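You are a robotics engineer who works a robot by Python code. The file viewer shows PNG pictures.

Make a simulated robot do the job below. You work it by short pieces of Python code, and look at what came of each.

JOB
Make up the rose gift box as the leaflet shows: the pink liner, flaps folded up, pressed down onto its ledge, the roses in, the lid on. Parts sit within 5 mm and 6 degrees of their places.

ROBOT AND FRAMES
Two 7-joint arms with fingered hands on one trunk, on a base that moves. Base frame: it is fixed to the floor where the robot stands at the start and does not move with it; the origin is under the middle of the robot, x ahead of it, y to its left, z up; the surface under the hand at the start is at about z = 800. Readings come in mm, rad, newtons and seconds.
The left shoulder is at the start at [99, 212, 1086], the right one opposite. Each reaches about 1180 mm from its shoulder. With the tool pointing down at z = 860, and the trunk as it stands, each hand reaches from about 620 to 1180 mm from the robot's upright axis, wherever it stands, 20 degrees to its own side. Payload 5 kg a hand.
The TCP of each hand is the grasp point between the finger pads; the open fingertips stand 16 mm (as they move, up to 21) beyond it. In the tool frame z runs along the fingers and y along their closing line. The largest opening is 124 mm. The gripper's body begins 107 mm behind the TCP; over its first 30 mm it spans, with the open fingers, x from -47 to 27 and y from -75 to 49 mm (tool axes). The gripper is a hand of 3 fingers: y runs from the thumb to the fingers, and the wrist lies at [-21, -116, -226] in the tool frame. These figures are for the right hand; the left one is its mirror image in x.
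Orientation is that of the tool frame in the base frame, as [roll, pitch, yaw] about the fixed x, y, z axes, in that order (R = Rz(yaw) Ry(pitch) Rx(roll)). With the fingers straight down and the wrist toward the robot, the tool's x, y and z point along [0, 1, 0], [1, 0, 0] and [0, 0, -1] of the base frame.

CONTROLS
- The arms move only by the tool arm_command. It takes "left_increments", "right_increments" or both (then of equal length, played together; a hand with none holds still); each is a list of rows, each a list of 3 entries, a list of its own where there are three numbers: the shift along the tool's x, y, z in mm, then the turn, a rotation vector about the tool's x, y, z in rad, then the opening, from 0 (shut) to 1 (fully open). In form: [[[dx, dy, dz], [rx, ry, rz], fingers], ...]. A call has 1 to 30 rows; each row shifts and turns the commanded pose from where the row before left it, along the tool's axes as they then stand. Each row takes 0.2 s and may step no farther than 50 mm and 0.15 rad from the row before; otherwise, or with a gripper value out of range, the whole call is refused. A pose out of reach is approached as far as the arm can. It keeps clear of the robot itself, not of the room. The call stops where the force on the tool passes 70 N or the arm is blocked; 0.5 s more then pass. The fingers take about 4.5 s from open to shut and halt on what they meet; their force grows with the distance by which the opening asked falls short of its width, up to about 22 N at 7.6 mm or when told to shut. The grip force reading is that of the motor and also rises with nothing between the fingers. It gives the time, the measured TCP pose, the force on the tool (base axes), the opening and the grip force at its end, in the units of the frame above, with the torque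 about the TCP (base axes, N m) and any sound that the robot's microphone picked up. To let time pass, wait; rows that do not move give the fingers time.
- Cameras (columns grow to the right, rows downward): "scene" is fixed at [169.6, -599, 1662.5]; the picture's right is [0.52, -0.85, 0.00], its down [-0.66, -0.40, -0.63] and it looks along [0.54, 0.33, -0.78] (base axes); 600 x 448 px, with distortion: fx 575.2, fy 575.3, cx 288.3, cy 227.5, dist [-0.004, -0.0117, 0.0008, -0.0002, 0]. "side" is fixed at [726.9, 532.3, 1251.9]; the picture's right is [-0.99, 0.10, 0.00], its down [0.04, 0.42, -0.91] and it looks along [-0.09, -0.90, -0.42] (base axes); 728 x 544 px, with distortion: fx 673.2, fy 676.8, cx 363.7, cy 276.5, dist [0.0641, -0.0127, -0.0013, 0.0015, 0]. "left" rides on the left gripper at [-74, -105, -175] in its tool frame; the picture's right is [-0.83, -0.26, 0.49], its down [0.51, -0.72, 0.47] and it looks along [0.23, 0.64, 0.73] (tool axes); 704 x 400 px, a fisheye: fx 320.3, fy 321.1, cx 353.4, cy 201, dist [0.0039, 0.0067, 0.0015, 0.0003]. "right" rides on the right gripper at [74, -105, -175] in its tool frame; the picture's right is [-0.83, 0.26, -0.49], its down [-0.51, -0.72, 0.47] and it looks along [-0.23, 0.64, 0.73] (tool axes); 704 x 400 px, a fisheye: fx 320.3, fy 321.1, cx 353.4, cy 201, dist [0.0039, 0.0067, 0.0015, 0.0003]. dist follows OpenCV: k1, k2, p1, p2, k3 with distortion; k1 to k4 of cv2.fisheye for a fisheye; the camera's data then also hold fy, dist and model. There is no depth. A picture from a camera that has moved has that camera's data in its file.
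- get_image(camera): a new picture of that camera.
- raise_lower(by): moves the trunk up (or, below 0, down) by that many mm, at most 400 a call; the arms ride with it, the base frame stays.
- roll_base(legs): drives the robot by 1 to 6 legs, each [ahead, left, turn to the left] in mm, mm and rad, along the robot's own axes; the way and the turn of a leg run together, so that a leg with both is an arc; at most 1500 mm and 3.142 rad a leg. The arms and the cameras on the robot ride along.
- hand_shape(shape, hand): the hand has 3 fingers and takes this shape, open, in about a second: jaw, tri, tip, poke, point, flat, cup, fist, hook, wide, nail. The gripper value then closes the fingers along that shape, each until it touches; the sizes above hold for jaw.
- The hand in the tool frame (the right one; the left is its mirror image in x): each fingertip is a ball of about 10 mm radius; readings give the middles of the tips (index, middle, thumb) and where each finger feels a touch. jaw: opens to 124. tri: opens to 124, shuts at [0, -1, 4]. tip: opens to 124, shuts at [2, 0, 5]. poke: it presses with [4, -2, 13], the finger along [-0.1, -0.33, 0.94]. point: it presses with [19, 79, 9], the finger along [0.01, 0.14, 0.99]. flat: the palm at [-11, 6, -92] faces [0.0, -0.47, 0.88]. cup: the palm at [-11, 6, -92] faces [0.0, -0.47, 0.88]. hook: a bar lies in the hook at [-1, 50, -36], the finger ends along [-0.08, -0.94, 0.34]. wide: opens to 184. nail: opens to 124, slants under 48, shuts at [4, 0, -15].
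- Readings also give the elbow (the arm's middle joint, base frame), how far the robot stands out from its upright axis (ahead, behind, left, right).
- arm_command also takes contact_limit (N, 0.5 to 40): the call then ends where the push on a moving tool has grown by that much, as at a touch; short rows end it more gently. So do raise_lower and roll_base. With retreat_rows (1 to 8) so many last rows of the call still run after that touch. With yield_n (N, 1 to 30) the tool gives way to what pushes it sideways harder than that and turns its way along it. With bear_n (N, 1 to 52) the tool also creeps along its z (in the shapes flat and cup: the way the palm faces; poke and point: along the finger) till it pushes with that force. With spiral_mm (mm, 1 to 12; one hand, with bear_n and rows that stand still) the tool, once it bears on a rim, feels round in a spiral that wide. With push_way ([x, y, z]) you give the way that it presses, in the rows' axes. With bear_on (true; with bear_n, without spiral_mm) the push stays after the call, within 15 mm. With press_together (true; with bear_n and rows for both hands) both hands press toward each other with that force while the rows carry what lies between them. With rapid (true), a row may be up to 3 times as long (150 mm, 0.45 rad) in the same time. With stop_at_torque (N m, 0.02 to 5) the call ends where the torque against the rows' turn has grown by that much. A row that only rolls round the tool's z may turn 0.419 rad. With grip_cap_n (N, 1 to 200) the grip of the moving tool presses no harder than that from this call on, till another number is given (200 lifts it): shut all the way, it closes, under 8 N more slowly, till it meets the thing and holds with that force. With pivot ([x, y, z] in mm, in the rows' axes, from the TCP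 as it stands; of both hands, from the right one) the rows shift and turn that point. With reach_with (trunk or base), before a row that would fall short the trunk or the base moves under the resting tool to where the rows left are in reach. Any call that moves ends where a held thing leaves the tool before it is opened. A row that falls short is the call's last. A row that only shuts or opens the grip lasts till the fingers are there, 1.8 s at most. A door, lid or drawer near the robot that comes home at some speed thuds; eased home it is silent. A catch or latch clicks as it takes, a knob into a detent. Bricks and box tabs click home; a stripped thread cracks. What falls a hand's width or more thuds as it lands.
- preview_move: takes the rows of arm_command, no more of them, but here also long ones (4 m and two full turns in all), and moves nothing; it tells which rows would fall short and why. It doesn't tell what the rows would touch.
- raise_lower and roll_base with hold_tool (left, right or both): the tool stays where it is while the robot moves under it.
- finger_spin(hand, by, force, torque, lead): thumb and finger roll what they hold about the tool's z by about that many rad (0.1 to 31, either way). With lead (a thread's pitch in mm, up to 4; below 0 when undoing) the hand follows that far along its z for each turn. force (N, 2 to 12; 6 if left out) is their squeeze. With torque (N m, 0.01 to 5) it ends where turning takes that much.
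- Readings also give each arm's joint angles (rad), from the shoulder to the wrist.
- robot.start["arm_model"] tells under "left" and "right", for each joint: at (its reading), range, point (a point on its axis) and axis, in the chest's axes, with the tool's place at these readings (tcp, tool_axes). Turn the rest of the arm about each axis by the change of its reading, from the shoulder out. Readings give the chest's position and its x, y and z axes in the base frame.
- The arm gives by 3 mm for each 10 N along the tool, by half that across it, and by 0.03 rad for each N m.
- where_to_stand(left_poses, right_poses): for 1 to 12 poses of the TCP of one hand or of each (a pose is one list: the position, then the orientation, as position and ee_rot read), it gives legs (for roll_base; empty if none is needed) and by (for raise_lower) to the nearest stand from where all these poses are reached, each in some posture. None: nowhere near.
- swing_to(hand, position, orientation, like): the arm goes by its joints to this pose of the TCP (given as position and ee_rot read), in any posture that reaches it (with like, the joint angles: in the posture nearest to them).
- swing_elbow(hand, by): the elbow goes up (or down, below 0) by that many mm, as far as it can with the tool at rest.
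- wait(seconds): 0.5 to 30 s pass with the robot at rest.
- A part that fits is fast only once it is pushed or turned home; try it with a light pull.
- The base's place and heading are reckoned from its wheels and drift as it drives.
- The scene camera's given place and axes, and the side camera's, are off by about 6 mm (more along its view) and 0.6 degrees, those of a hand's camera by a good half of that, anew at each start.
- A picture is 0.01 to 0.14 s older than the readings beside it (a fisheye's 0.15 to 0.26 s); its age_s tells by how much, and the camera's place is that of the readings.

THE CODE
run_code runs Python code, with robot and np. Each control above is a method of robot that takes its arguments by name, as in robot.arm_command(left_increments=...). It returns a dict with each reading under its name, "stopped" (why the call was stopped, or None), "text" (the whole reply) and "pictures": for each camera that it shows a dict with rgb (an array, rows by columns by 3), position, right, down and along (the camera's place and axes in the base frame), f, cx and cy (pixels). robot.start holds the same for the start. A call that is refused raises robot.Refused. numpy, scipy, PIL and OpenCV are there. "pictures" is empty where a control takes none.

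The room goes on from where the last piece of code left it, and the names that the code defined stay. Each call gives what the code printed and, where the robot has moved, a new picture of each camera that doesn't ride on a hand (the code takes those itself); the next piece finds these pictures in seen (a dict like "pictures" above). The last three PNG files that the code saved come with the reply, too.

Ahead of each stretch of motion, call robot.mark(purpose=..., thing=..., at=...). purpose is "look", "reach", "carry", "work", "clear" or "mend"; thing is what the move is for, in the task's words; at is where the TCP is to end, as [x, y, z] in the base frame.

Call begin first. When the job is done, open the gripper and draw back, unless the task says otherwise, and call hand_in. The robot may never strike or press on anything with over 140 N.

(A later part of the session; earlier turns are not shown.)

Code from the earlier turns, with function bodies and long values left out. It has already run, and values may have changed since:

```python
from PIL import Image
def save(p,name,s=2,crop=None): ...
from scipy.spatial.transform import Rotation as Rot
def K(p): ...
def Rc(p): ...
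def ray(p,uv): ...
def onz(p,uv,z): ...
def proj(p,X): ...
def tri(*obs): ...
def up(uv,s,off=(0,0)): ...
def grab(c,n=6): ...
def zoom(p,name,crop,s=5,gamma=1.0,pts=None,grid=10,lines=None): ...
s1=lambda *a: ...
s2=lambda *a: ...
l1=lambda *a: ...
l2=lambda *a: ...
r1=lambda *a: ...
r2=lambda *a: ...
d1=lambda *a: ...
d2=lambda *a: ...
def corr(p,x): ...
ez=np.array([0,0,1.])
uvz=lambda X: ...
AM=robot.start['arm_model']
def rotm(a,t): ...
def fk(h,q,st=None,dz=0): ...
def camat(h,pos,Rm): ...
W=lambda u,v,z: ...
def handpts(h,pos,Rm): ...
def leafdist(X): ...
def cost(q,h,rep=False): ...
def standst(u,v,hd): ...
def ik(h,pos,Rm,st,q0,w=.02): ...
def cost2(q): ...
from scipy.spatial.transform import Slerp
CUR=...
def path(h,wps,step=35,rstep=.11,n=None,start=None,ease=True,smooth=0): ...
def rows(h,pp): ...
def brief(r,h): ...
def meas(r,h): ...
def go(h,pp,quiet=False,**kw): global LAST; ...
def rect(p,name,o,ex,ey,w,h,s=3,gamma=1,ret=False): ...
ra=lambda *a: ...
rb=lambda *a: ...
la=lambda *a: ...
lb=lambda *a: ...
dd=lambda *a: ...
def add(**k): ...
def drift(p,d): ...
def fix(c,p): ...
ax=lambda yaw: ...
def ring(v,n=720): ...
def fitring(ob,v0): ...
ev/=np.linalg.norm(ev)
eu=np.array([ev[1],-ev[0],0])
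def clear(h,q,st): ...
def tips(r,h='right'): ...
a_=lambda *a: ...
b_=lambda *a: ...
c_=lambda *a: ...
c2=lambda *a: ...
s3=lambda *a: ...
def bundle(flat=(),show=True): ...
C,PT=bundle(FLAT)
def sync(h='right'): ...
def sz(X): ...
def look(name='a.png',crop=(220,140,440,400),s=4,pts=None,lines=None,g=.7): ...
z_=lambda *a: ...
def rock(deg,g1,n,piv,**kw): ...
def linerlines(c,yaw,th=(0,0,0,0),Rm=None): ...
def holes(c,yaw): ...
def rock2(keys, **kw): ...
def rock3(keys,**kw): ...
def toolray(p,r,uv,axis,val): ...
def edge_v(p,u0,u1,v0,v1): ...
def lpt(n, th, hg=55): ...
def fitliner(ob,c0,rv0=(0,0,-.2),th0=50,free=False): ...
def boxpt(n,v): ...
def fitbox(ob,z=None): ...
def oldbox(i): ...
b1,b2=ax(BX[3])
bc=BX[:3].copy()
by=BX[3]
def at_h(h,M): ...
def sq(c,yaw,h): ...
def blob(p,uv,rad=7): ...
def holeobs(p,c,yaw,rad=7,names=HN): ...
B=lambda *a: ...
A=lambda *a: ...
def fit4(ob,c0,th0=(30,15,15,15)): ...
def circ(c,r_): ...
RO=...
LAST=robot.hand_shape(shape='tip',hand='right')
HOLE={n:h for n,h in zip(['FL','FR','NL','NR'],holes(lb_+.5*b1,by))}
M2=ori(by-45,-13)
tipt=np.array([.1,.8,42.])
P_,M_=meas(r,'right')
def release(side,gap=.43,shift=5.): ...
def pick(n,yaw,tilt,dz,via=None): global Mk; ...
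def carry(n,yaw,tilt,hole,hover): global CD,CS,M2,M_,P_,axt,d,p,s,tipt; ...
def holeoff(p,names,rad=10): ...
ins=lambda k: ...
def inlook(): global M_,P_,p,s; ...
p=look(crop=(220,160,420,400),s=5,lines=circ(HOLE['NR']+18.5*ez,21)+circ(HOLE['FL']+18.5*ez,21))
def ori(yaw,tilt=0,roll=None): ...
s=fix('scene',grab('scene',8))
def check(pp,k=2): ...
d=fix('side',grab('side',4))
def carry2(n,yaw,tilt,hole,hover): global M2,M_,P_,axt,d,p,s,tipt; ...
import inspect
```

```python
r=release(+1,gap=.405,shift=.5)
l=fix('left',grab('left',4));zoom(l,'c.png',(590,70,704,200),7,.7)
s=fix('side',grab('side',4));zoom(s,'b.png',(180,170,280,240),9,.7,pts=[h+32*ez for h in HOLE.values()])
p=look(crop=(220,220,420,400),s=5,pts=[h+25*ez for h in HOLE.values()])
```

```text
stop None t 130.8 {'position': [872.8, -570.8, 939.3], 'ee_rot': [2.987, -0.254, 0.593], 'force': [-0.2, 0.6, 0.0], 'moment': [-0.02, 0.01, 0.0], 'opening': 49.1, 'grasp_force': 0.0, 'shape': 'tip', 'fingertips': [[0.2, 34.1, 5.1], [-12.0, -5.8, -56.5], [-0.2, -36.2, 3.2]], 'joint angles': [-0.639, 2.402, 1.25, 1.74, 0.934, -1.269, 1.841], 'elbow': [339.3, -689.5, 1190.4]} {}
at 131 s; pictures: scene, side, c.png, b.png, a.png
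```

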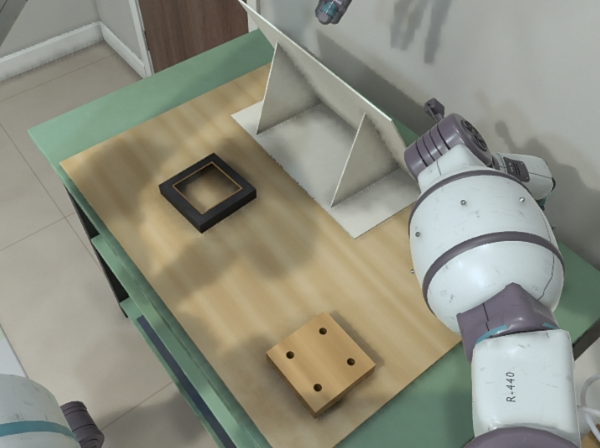

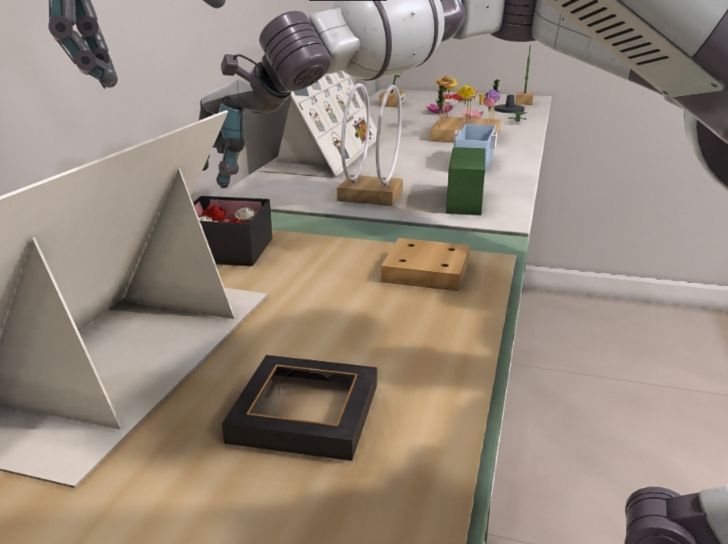

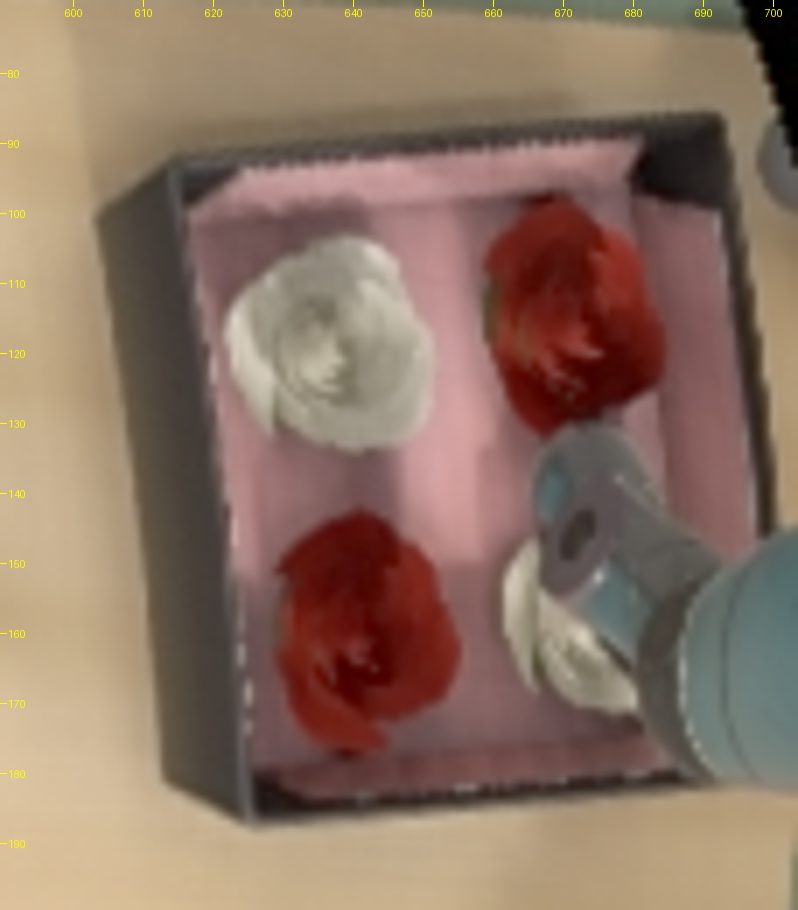

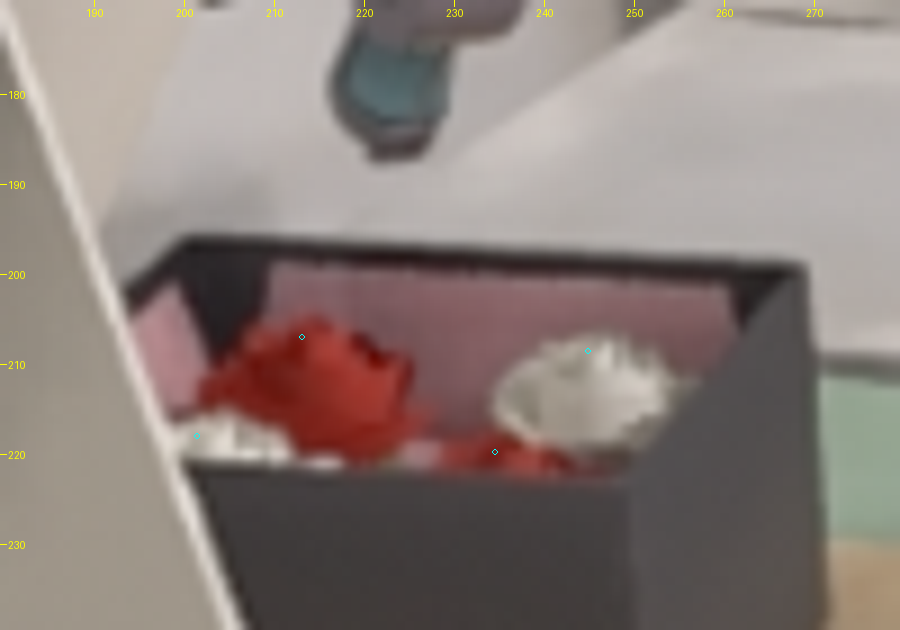

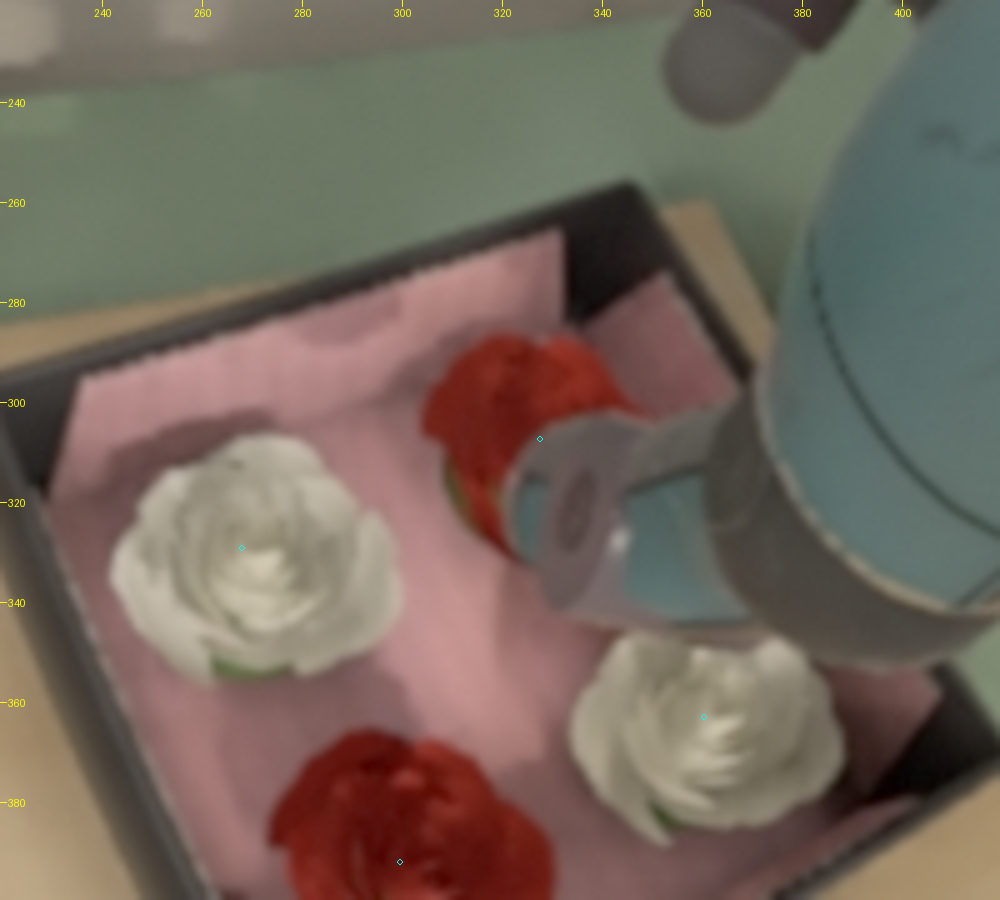

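```python
sc=fix('scene',grab('scene',8));s=fix('side',grab('side',8))
lc=np.array([731.4,-66.5,833.7]);ly=73.3
zoom(sc,'a.png',(150,140,270,240),8,.6,lines=sq(lc,ly,67))
zoom(s,'b.png',(210,345,390,470),6,.6,lines=sq(lc,ly,67)+sq(lc-24*ez,ly,67))
print({k:v for k,v in LAST.items() if k not in('text','pictures')})
```

```text
{'stopped': None, 'clock': 130.8, 'left_position': [869.0, -237.3, 1178.9], 'left_ee_rot': [-2.575, -0.343, 1.776], 'left_force': [0.3, -0.4, -0.5], 'left_moment': [-0.02, 0.01, -0.01], 'left_opening': 123.7, 'left_grasp_force': 0.1, 'left_shape': 'jaw', 'left_fingertips': [[-9.0, 70.9, 3.8], [15.6, 71.8, 5.3], [-0.6, -71.4, 1.7]], 'left_joint angles': [2.847, 0.309, -2.014, 1.105, 2.021, -1.976, 1.222], 'left_elbow': [673.5, 75.7, 1359.3], 'right_position': [872.8, -570.8, 939.3], 'right_ee_rot': [2.987, -0.254, 0.593], 'right_force': [-0.2, 0.6, 0.0], 'right_moment': [-0.02, 0.01, 0.0], 'right_opening': 49.1, 'right_grasp_force': 0.0, 'right_shape': 'tip', 'right_fingertips': [[0.2, 34.1, 5.1], [-12.0, -5.8, -56.5], [-0.2, -36.2, 3.2]], 'right_joint angles': [-0.639, 2.402, 1.25, 1.74, 0.934, -1.269, 1.841], 'right_elbow': [339.3, -689.5, 1190.4], "right joints allow a turn about the tool's z of": [0.698, -1.047], 'trunk travel left (down, up)': [-279.0, 285.0], 'robot x, y, heading': [106.2, -44.8, -0.391], 'stands out': [959.0, 297.0, 423.0, 599.0], 'chest position': [181.7, -74.1, 1100.6], 'chest axes': [[0.7479, -0.3078, -0.5882], [0.3805, 0.9248, -0.0001], [0.544, -0.2237, 0.8087]]}
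at 131 s; pictures: a.png, b.png
```

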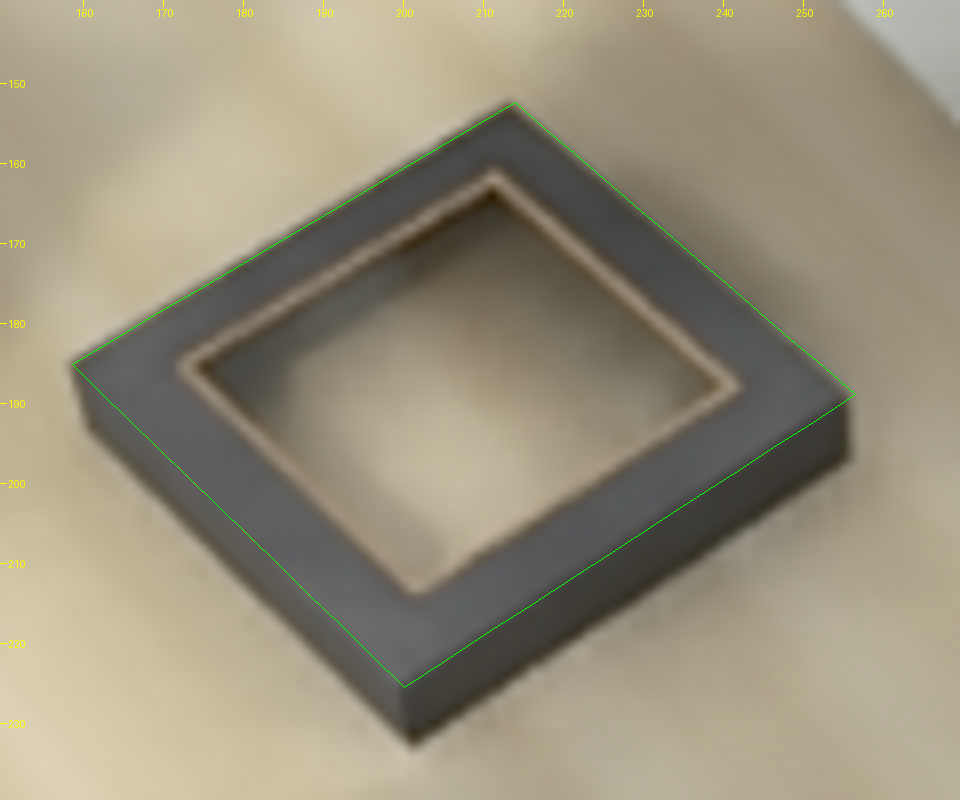

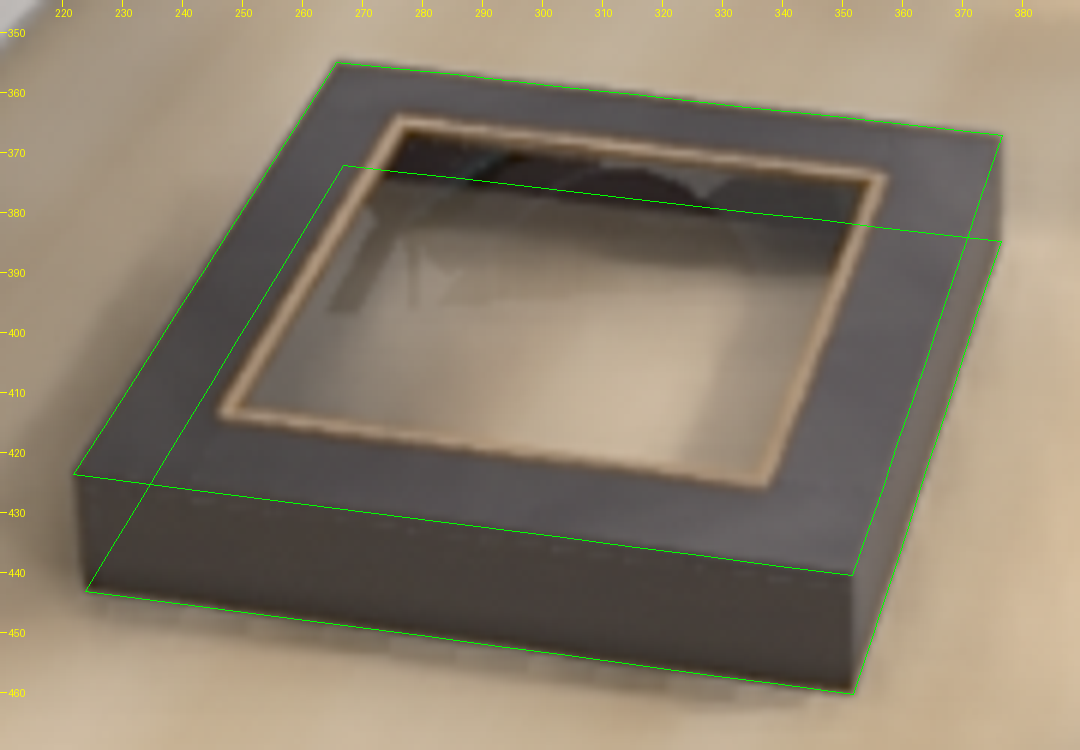

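```python
ROLL=0
ML=ori(ly-90)
def fingclear(pp,pts=((0,95,-10),(0,-95,-10),(0,85,-50)),r=22): return round(min(leafdist(a[0]+a[1]@np.array(t,float))-r for a in pp for t in pts))
sync();p0,M0,g=CUR['right']
sl=Slerp([0,1],Rot.from_matrix([M0,ML]))
st=(p0,M0,1.)
wps=[((850,-568,965),sl(.08).as_matrix(),.98),((735,-535,975),sl(.45).as_matrix(),.92),((640,-400,965),sl(.85).as_matrix(),.86),((645,-240,945),ML,.85),((715,-90,910),ML,.85),(lc+ez*36,ML,.85)]
pp=path('right',wps,step=42,start=st,smooth=2)
print(check(pp,1),fingclear(pp))
print(robot.preview_move(right_increments=rows('right',pp+[(lc-12*ez,ML,.85)]))['text'])
```

```text
{'leaf': 55, 'hoop': 120, 'green': 113, 'wall': 92, 'low': 993} 18 right hand would fall short: row 13, 14, 15, 16, 17, 18 (row 13: joint 2 at its end (1 is at the shoulder); short by 27.0 mm and 0.0 rad; another posture of the arm reaches the last pose; with reach_with the robot looks for a place from which the rows are in reach)
False 98
right hand would fall short: row 13, 14, 15, 16, 17, 18 (row 13: joint 2 at its end (1 is at the shoulder); short by 27.0 mm and 0.0 rad; another posture of the arm reaches the last pose; with reach_with the robot looks for a place from which the rows are in reach)
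right fingertips at the last pose, as now bent (base frame): [[764.0, -76.0, 818.0], [723.0, -77.0, 880.0], [697.0, -56.0, 819.0]]
at 131 s; pictures: scene, side
```

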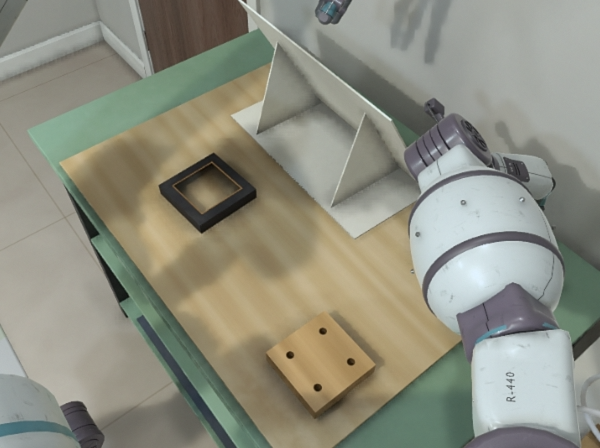

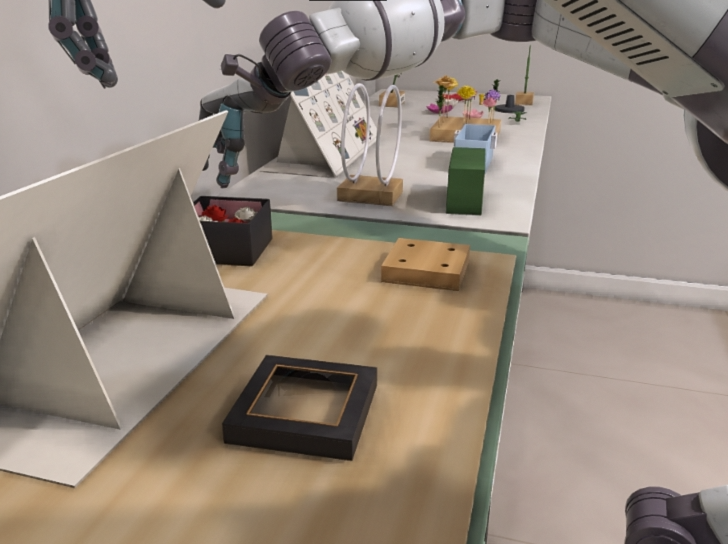

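```python
print(np.array(AM['right']['range']).T)
np.set_printoptions(precision=2,suppress=True)
q=np.array(LAST['right_joint angles'])
for a in pp+[(lc-12*ez,ML,.85)]:
    q,e,m,el=ik('right',a[0],a[1],LAST,q,w=.003);print(a[0].round(),q,round(e,1),el.round())
rg=np.array(AM['right']['range']);rng=np.random.default_rng(0);sol=[]
for i in range(40):
    q,e,m,el=ik('right',lc-12*ez,ML,LAST,rng.uniform(rg[:,0],rg[:,1]),w=.01)
    if e<2 and not any(np.abs(q-s_).max()<.25 for s_ in sol): sol.append(q);print('sol',q,round(m,2),el.round())
rpy=lambda M:Rot.from_matrix(M).as_euler('xyz').tolist()
print(robot.where_to_stand(right_poses=[(lc-12*ez).tolist()+rpy(ML),(bc-10*ez).tolist()+rpy(ori(by-90))])['text'])
```

```text
[[-1.2 -0.4 -2.6  0.  -2.9 -2.  -3. ]
 [ 3.   2.6  2.6  2.5  2.9  2.   3. ]]
[ 851. -566.  953.] [-0.54  2.38  1.16  1.8   0.98 -1.23  1.84] 0.0 [ 320. -690. 1219.]
[ 821. -559.  964.] [-0.49  2.34  1.13  1.87  1.02 -1.21  1.76] 0.0 [ 294. -698. 1231.]
[ 785. -548.  970.] [-0.42  2.28  1.1   1.96  1.06 -1.19  1.69] 0.0 [ 264. -706. 1242.]
[ 750. -531.  972.] [-0.37  2.24  1.07  2.04  1.09 -1.17  1.62] 0.0 [ 239. -711. 1249.]
[ 720. -507.  972.] [-0.33  2.22  1.05  2.13  1.12 -1.18  1.58] 0.0 [ 224. -713. 1255.]
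[ 694. -476.  971.] [-0.31  2.21  1.05  2.2   1.14 -1.19  1.56] 0.0 [ 219. -712. 1260.]
[ 671. -442.  968.] [-0.3   2.22  1.07  2.27  1.17 -1.2   1.55] 0.0 [ 222. -709. 1265.]
[ 654. -407.  965.] [-0.31  2.25  1.1   2.32  1.19 -1.22  1.54] 0.0 [ 234. -704. 1270.]
[ 645. -369.  961.] [-0.34  2.31  1.15  2.35  1.2  -1.25  1.58] 0.0 [ 260. -695. 1273.]
[ 643. -329.  956.] [-0.38  2.38  1.21  2.36  1.2  -1.29  1.64] 0.0 [ 295. -680. 1275.]
[ 644. -289.  951.] [-0.43  2.46  1.27  2.36  1.2  -1.34  1.69] 0.0 [ 335. -661. 1273.]
[ 650. -249.  945.] [-0.52  2.55  1.36  2.34  1.19 -1.41  1.71] 0.0 [ 378. -643. 1254.]
[ 661. -211.  938.] [-0.74  2.57  1.57  2.33  1.12 -1.55  1.66] 18.8 [ 410. -646. 1171.]
[ 676. -174.  930.] [-0.77  2.57  1.57  2.32  1.08 -1.49  1.67] 49.5 [ 412. -647. 1159.]
[ 693. -138.  920.] [-0.81  2.57  1.57  2.31  1.04 -1.43  1.67] 79.8 [ 414. -648. 1145.]
[ 709. -106.  907.] [-0.86  2.57  1.57  2.3   0.99 -1.37  1.66] 107.2 [ 416. -649. 1125.]
[721. -83. 889.] [-0.91  2.57  1.57  2.29  0.93 -1.34  1.66] 128.0 [ 417. -649. 1102.]
[731. -66. 870.] [-0.97  2.57  1.57  2.29  0.87 -1.31  1.66] 142.5 [ 417. -649. 1078.]
[731. -66. 822.] [-1.09  2.57  1.57  2.28  0.75 -1.32  1.64] 142.3 [ 413. -648. 1026.]
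sol [ 2.27  0.14 -1.72  2.03  0.94 -1.57  1.84] 0.43 [ 547. -486. 1117.]
sol [ 2.35  0.12 -1.79  2.03 -2.16  1.5  -1.25] 0.48 [ 546. -479. 1151.]
sol [ 1.02 -0.38 -0.73  2.03 -0.45 -2.01  0.4 ] 0.0 [ 368. -164.  696.]
sol [ 1.02 -0.38 -0.73  2.03  2.69  2.01 -2.74] 0.0 [ 368. -164.  696.]
legs: []
by: 0.0
at 131 s; pictures: scene, side
```

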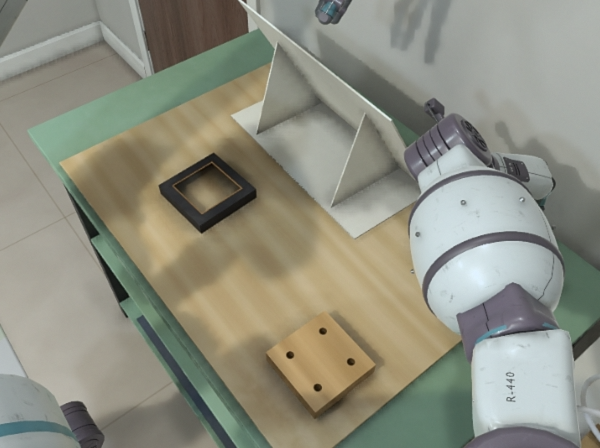

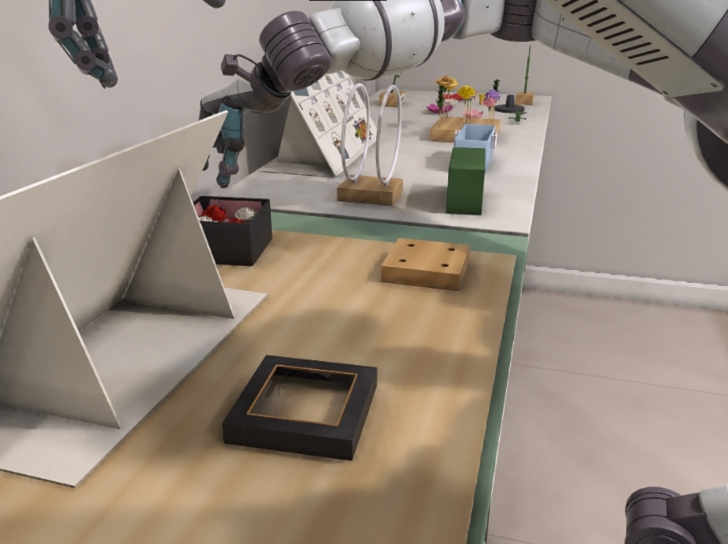

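```python
q0=np.array(LAST['right_joint angles'])
qa,e,m,el=ik('right',np.array([640,-560,985.]),sl(.6).as_matrix(),LAST,q0,w=.003)
qb,e,m,el=ik('right',np.array([620,-330,980.]),ML,LAST,np.array([2.27,.6,-1.72,2.2,.94,-1.4,1.7]),w=.003)
print(qa,qb,e)
for t in np.linspace(0,1,9):
    q=qa+(qb-qa)*t;P__,M__,pts=fk('right',q,LAST);print(P__.round(),M__[:,2],pts[3].round(),clear('right',q,LAST))
hd=-.391;lf=np.array([-np.sin(hd),np.cos(hd),0]);fw=np.array([np.cos(hd),np.sin(hd),0])
for d in(150,200,230,260,300):
    st2=dict(LAST);st2['chest position']=np.array(LAST['chest position'])+lf*d
    q,e,m,el=ik('right',lc-12*ez,ML,st2,q0,w=.003);print(d,q,round(e,1),el.round(),clear('right',q,st2))
print(eu,ev,uvz(np.array([106.2,-44.8,0])),uvz(lc),uvz(bc),C['d']);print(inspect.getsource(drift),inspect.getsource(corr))
```

```text
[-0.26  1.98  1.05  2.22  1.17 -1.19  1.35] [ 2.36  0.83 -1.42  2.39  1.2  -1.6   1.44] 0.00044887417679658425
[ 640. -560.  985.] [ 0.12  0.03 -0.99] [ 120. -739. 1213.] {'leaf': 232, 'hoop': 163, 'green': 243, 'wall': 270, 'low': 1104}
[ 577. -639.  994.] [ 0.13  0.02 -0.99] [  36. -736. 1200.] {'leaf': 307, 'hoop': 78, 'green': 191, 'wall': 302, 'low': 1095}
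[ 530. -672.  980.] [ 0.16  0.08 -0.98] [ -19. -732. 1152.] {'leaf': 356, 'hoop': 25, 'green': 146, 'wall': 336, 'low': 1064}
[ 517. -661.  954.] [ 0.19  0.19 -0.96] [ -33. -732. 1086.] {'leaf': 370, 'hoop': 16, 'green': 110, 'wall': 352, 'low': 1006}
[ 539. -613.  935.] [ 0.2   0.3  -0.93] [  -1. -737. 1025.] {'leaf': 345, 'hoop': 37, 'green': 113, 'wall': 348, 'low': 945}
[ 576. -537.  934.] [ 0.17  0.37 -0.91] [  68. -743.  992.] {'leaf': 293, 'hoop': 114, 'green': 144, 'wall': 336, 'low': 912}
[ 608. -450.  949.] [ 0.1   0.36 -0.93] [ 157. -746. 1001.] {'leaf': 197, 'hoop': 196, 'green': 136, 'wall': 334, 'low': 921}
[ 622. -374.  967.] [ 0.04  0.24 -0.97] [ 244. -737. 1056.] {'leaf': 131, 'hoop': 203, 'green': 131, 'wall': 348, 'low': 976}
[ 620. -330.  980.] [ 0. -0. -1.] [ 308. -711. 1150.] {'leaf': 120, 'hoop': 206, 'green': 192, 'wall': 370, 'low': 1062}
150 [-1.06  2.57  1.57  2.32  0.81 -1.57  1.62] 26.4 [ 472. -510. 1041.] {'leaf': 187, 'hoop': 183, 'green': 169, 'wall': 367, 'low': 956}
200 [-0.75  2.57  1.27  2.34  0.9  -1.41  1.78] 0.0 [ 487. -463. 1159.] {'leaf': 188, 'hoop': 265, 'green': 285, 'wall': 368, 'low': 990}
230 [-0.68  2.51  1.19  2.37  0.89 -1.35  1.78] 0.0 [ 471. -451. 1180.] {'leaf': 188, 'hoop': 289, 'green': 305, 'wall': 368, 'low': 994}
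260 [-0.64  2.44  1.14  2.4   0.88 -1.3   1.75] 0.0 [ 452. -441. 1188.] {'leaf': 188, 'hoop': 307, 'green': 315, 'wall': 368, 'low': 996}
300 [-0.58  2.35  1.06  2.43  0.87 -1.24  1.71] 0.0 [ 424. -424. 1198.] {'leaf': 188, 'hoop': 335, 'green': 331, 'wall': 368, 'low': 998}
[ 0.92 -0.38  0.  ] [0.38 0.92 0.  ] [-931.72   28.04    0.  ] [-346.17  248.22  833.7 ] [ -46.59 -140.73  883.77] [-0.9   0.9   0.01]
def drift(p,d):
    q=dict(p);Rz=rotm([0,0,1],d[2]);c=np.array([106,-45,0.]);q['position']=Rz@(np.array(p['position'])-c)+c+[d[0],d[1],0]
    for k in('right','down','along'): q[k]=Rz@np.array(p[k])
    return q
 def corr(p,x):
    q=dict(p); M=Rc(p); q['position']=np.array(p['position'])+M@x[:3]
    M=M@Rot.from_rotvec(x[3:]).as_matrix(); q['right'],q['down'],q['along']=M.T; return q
at 131 s; pictures: none, as the robot has not moved
```

```python
np.set_printoptions(precision=2,suppress=True)
for uv,z in(((28,131),800),((210,447),800),((62,163),808)): print(uv,uvz(onz(sc,uv,z)))
for d in(0,220,240):
    st2=dict(LAST);st2['chest position']=np.array(LAST['chest position'])+lf*d
    for z in(-10,50):
        q,e,m,el=ik('right',bc+z*ez,ori(by-90),st2,q0,w=.003);print(d,z,q,round(e,1),el.round(),clear('right',q,st2))
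zoom(sc,'a.png',(0,100,300,448),3,.7,grid=50)
Image.fromarray(np.asarray(robot.start['pictures']['scene']['rgb'])).resize((1200,896)).save('b.png')
print(robot.start['stands out'])
```

```text
(28, 131) [-564.1   650.42  800.  ]
(210, 447) [-594.49 -163.58  800.  ]
(62, 163) [-543.36  504.01  808.  ]
0 -10 [-0.63  2.4   1.14  1.65  1.28 -0.88  0.92] 0.0 [ 336. -690. 1190.] {'leaf': 59, 'hoop': 115, 'green': 203, 'wall': 69, 'low': 1039}
0 50 [-0.57  2.4   1.19  1.64  1.36 -0.95  0.85] 0.0 [ 329. -688. 1212.] {'leaf': 62, 'hoop': 148, 'green': 240, 'wall': 69, 'low': 1092}
220 -10 [-0.54  2.15  1.01  1.54  1.53 -0.76  0.44] 0.0 [ 306. -531. 1183.] {'leaf': 59, 'hoop': 166, 'green': 228, 'wall': 69, 'low': 1038}
220 50 [-0.5   2.15  1.07  1.53  1.58 -0.86  0.4 ] 0.0 [ 300. -529. 1197.] {'leaf': 62, 'hoop': 194, 'green': 259, 'wall': 69, 'low': 1089}
240 -10 [-0.54  2.13  1.01  1.52  1.56 -0.75  0.39] 0.0 [ 306. -515. 1181.] {'leaf': 59, 'hoop': 170, 'green': 231, 'wall': 69, 'low': 1038}
240 50 [-0.49  2.13  1.06  1.5   1.61 -0.85  0.35] 0.0 [ 300. -513. 1196.] {'leaf': 62, 'hoop': 198, 'green': 263, 'wall': 69, 'low': 1088}
[842.0, 297.0, 396.0, 739.0]
at 131 s; pictures: a.png, b.png
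```

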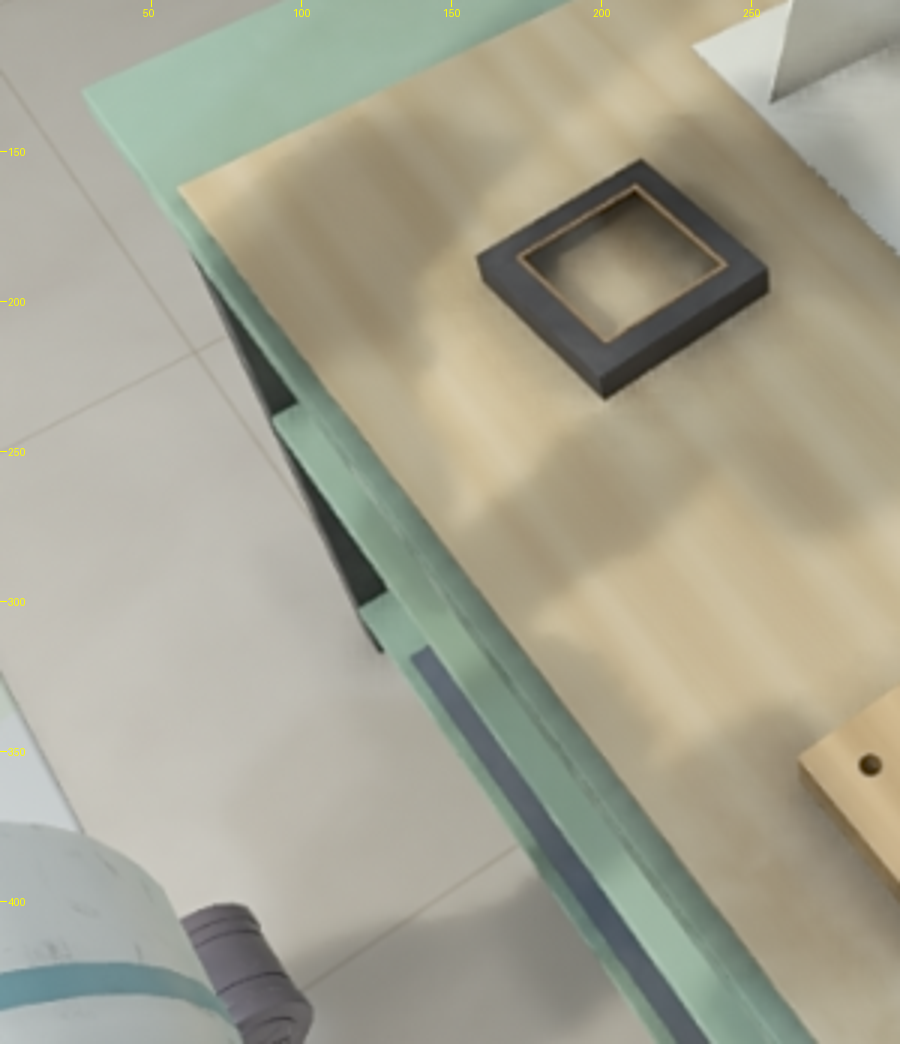

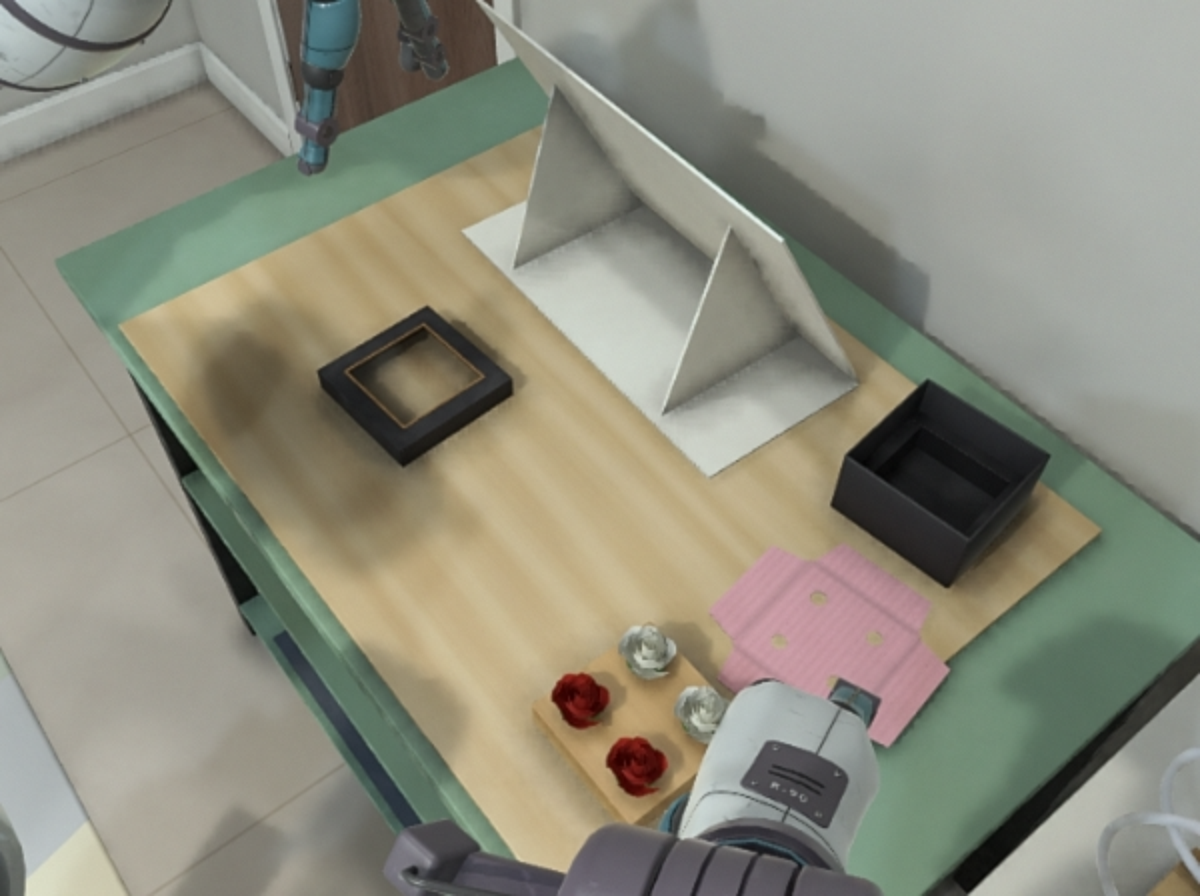

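```python
np.set_printoptions(precision=1,suppress=True)
P1=lc-230*lf+45*ez
wps=[((850,-568,965),sl(.08).as_matrix(),.98),((735,-535,975),sl(.5).as_matrix(),.92),((650,-410,945),sl(.9).as_matrix(),.86),(P1,ML,.85)]
pp=path('right',wps,step=42,start=st,smooth=2)
ok=check(pp,1);print(fingclear(pp))
if ok:
    robot.mark(purpose='reach',thing='lid',at=(lc-11*ez).tolist())
    LAST=robot.hand_shape(shape='wide',hand='right');brief(LAST,'right');CUR['right']=(*meas(LAST,'right'),1.)
    r=go('right',path('right',wps,step=42,smooth=2),grip_cap_n=12)
    l=fix('left',grab('left',6));zoom(l,'c.png',(590,70,704,200),7,.7,pts=[h+25*ez for h in HOLE.values()])
    sc=fix('scene',grab('scene',8));zoom(sc,'a.png',(410,180,530,300),8,.7,pts=[h+25*ez for h in HOLE.values()],lines=sq(bc,by,62))
```

```text
{'leaf': 55, 'hoop': 164, 'green': 242, 'wall': 92, 'low': 1049} 12 every row is in reach
103
stop None t 131.7 {'position': [872.9, -571.0, 939.1], 'ee_rot': [2.987, -0.254, 0.595], 'force': [0.0, 0.5, -0.9], 'moment': [-0.01, -0.02, -0.02], 'opening': 174.4, 'grasp_force': 0.1, 'shape': 'wide', 'fingertips': [[8.8, 97.0, -15.9], [-16.1, 96.9, -15.9], [-2.0, -99.4, -15.0]], 'joint angles': [-0.639, 2.402, 1.25, 1.74, 0.932, -1.269, 1.843], 'elbow': [339.3, -689.5, 1190.4]} {}
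stop None t 134.8 {'position': [643.7, -277.6, 878.4], 'ee_rot': [3.136, 0.001, 1.277], 'force': [-0.5, 0.7, -0.1], 'moment': [-0.04, 0.04, 0.02], 'opening': 157.3, 'grasp_force': 0.1, 'shape': 'wide', 'fingertips': [[8.0, 87.4, -7.2], [-15.3, 88.3, -5.7], [0.1, -88.5, -8.0]], 'joint angles': [-0.592, 2.492, 1.251, 2.382, 1.026, -1.361, 1.74], 'elbow': [369.5, -664.2, 1214.9]} {}
at 135 s; pictures: scene, side, c.png, a.png
```

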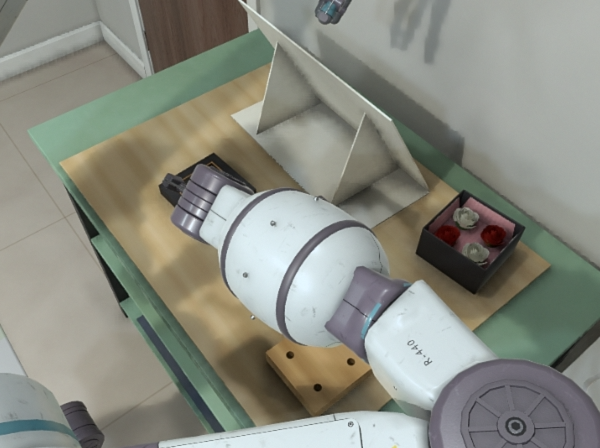

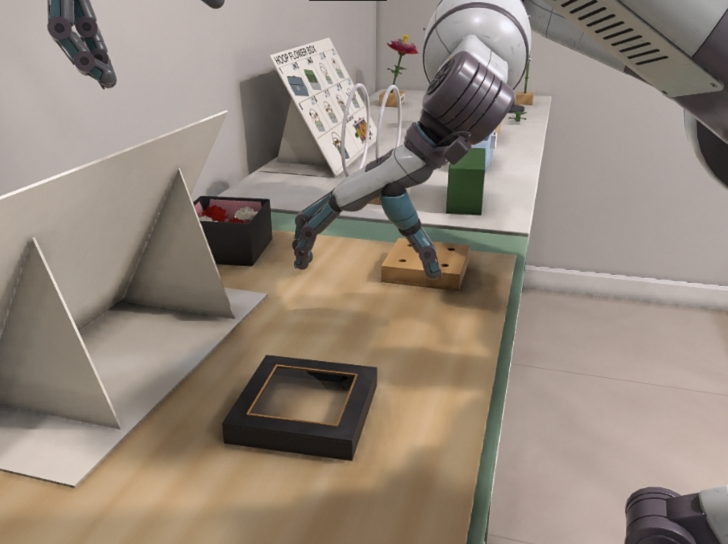

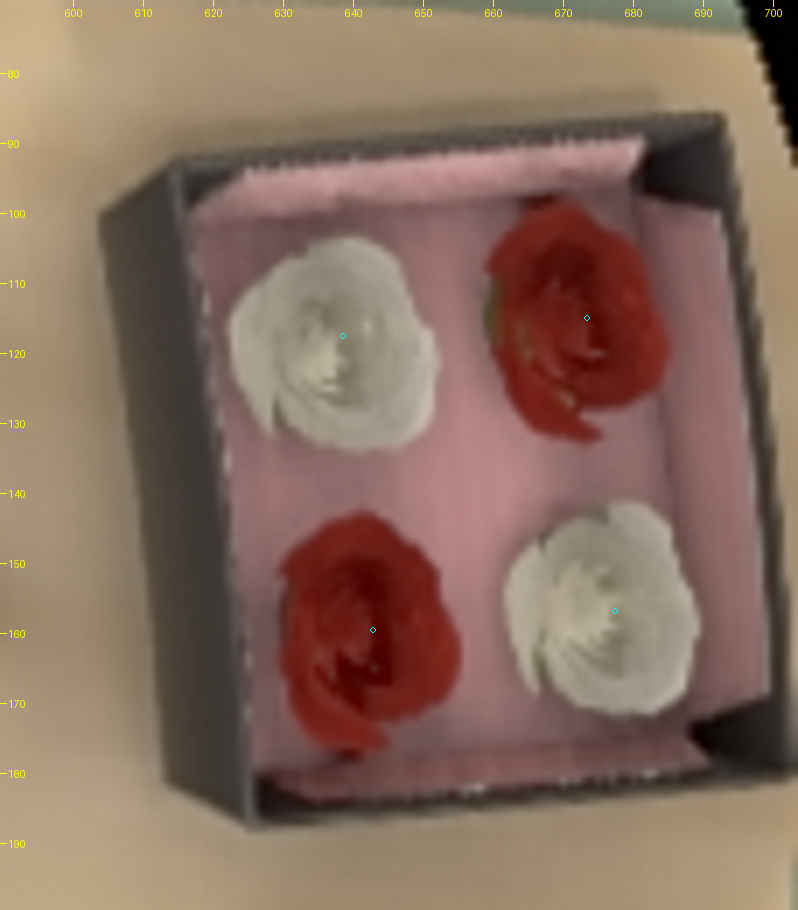

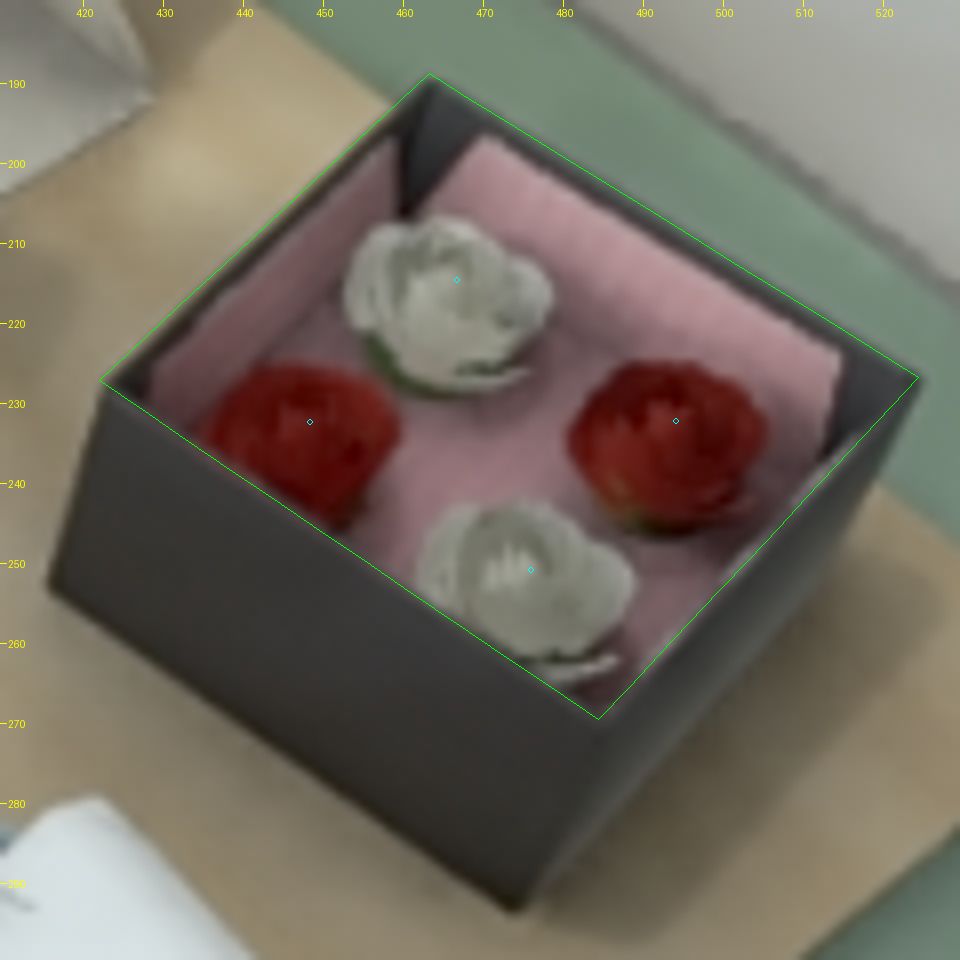

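```python
s0=fix('side',grab('side',8));r0=LAST;sc0=sc;l0=l;h0=fix('right',grab('right',6))
robot.mark(purpose='reach',thing='lid',at=(lc+45*ez).tolist())
LAST=robot.roll_base(legs=[[0,230,0]]);brief(LAST,'right');print(LAST['robot x, y, heading']);sync();sync('left')
s=fix('side',grab('side',8));zoom(s,'b.png',(190,220,430,470),4,.7,pts=tips(LAST),lines=sq(lc,ly,67))
zoom(s0,'c.png',(270,140,470,300),4,.7,pts=tips(r0))
p=look(crop=(180,120,520,400),s=3,lines=sq(lc,ly,67))
```

```text
stop None t 137.6 {'position': [729.9, -68.2, 879.3], 'ee_rot': [3.138, -0.002, 1.28], 'force': [0.0, 0.2, -0.1], 'moment': [-0.03, 0.01, 0.01], 'opening': 157.8, 'grasp_force': 0.0, 'shape': 'wide', 'fingertips': [[8.0, 87.4, -7.2], [-15.3, 88.3, -5.7], [0.0, -88.1, -7.8]], 'joint angles': [-0.592, 2.492, 1.251, 2.381, 1.026, -1.36, 1.74], 'elbow': [455.0, -453.7, 1216.4]} {}
[192.7, 165.8, -0.39]
at 138 s; pictures: scene, side, b.png, c.png, a.png
```

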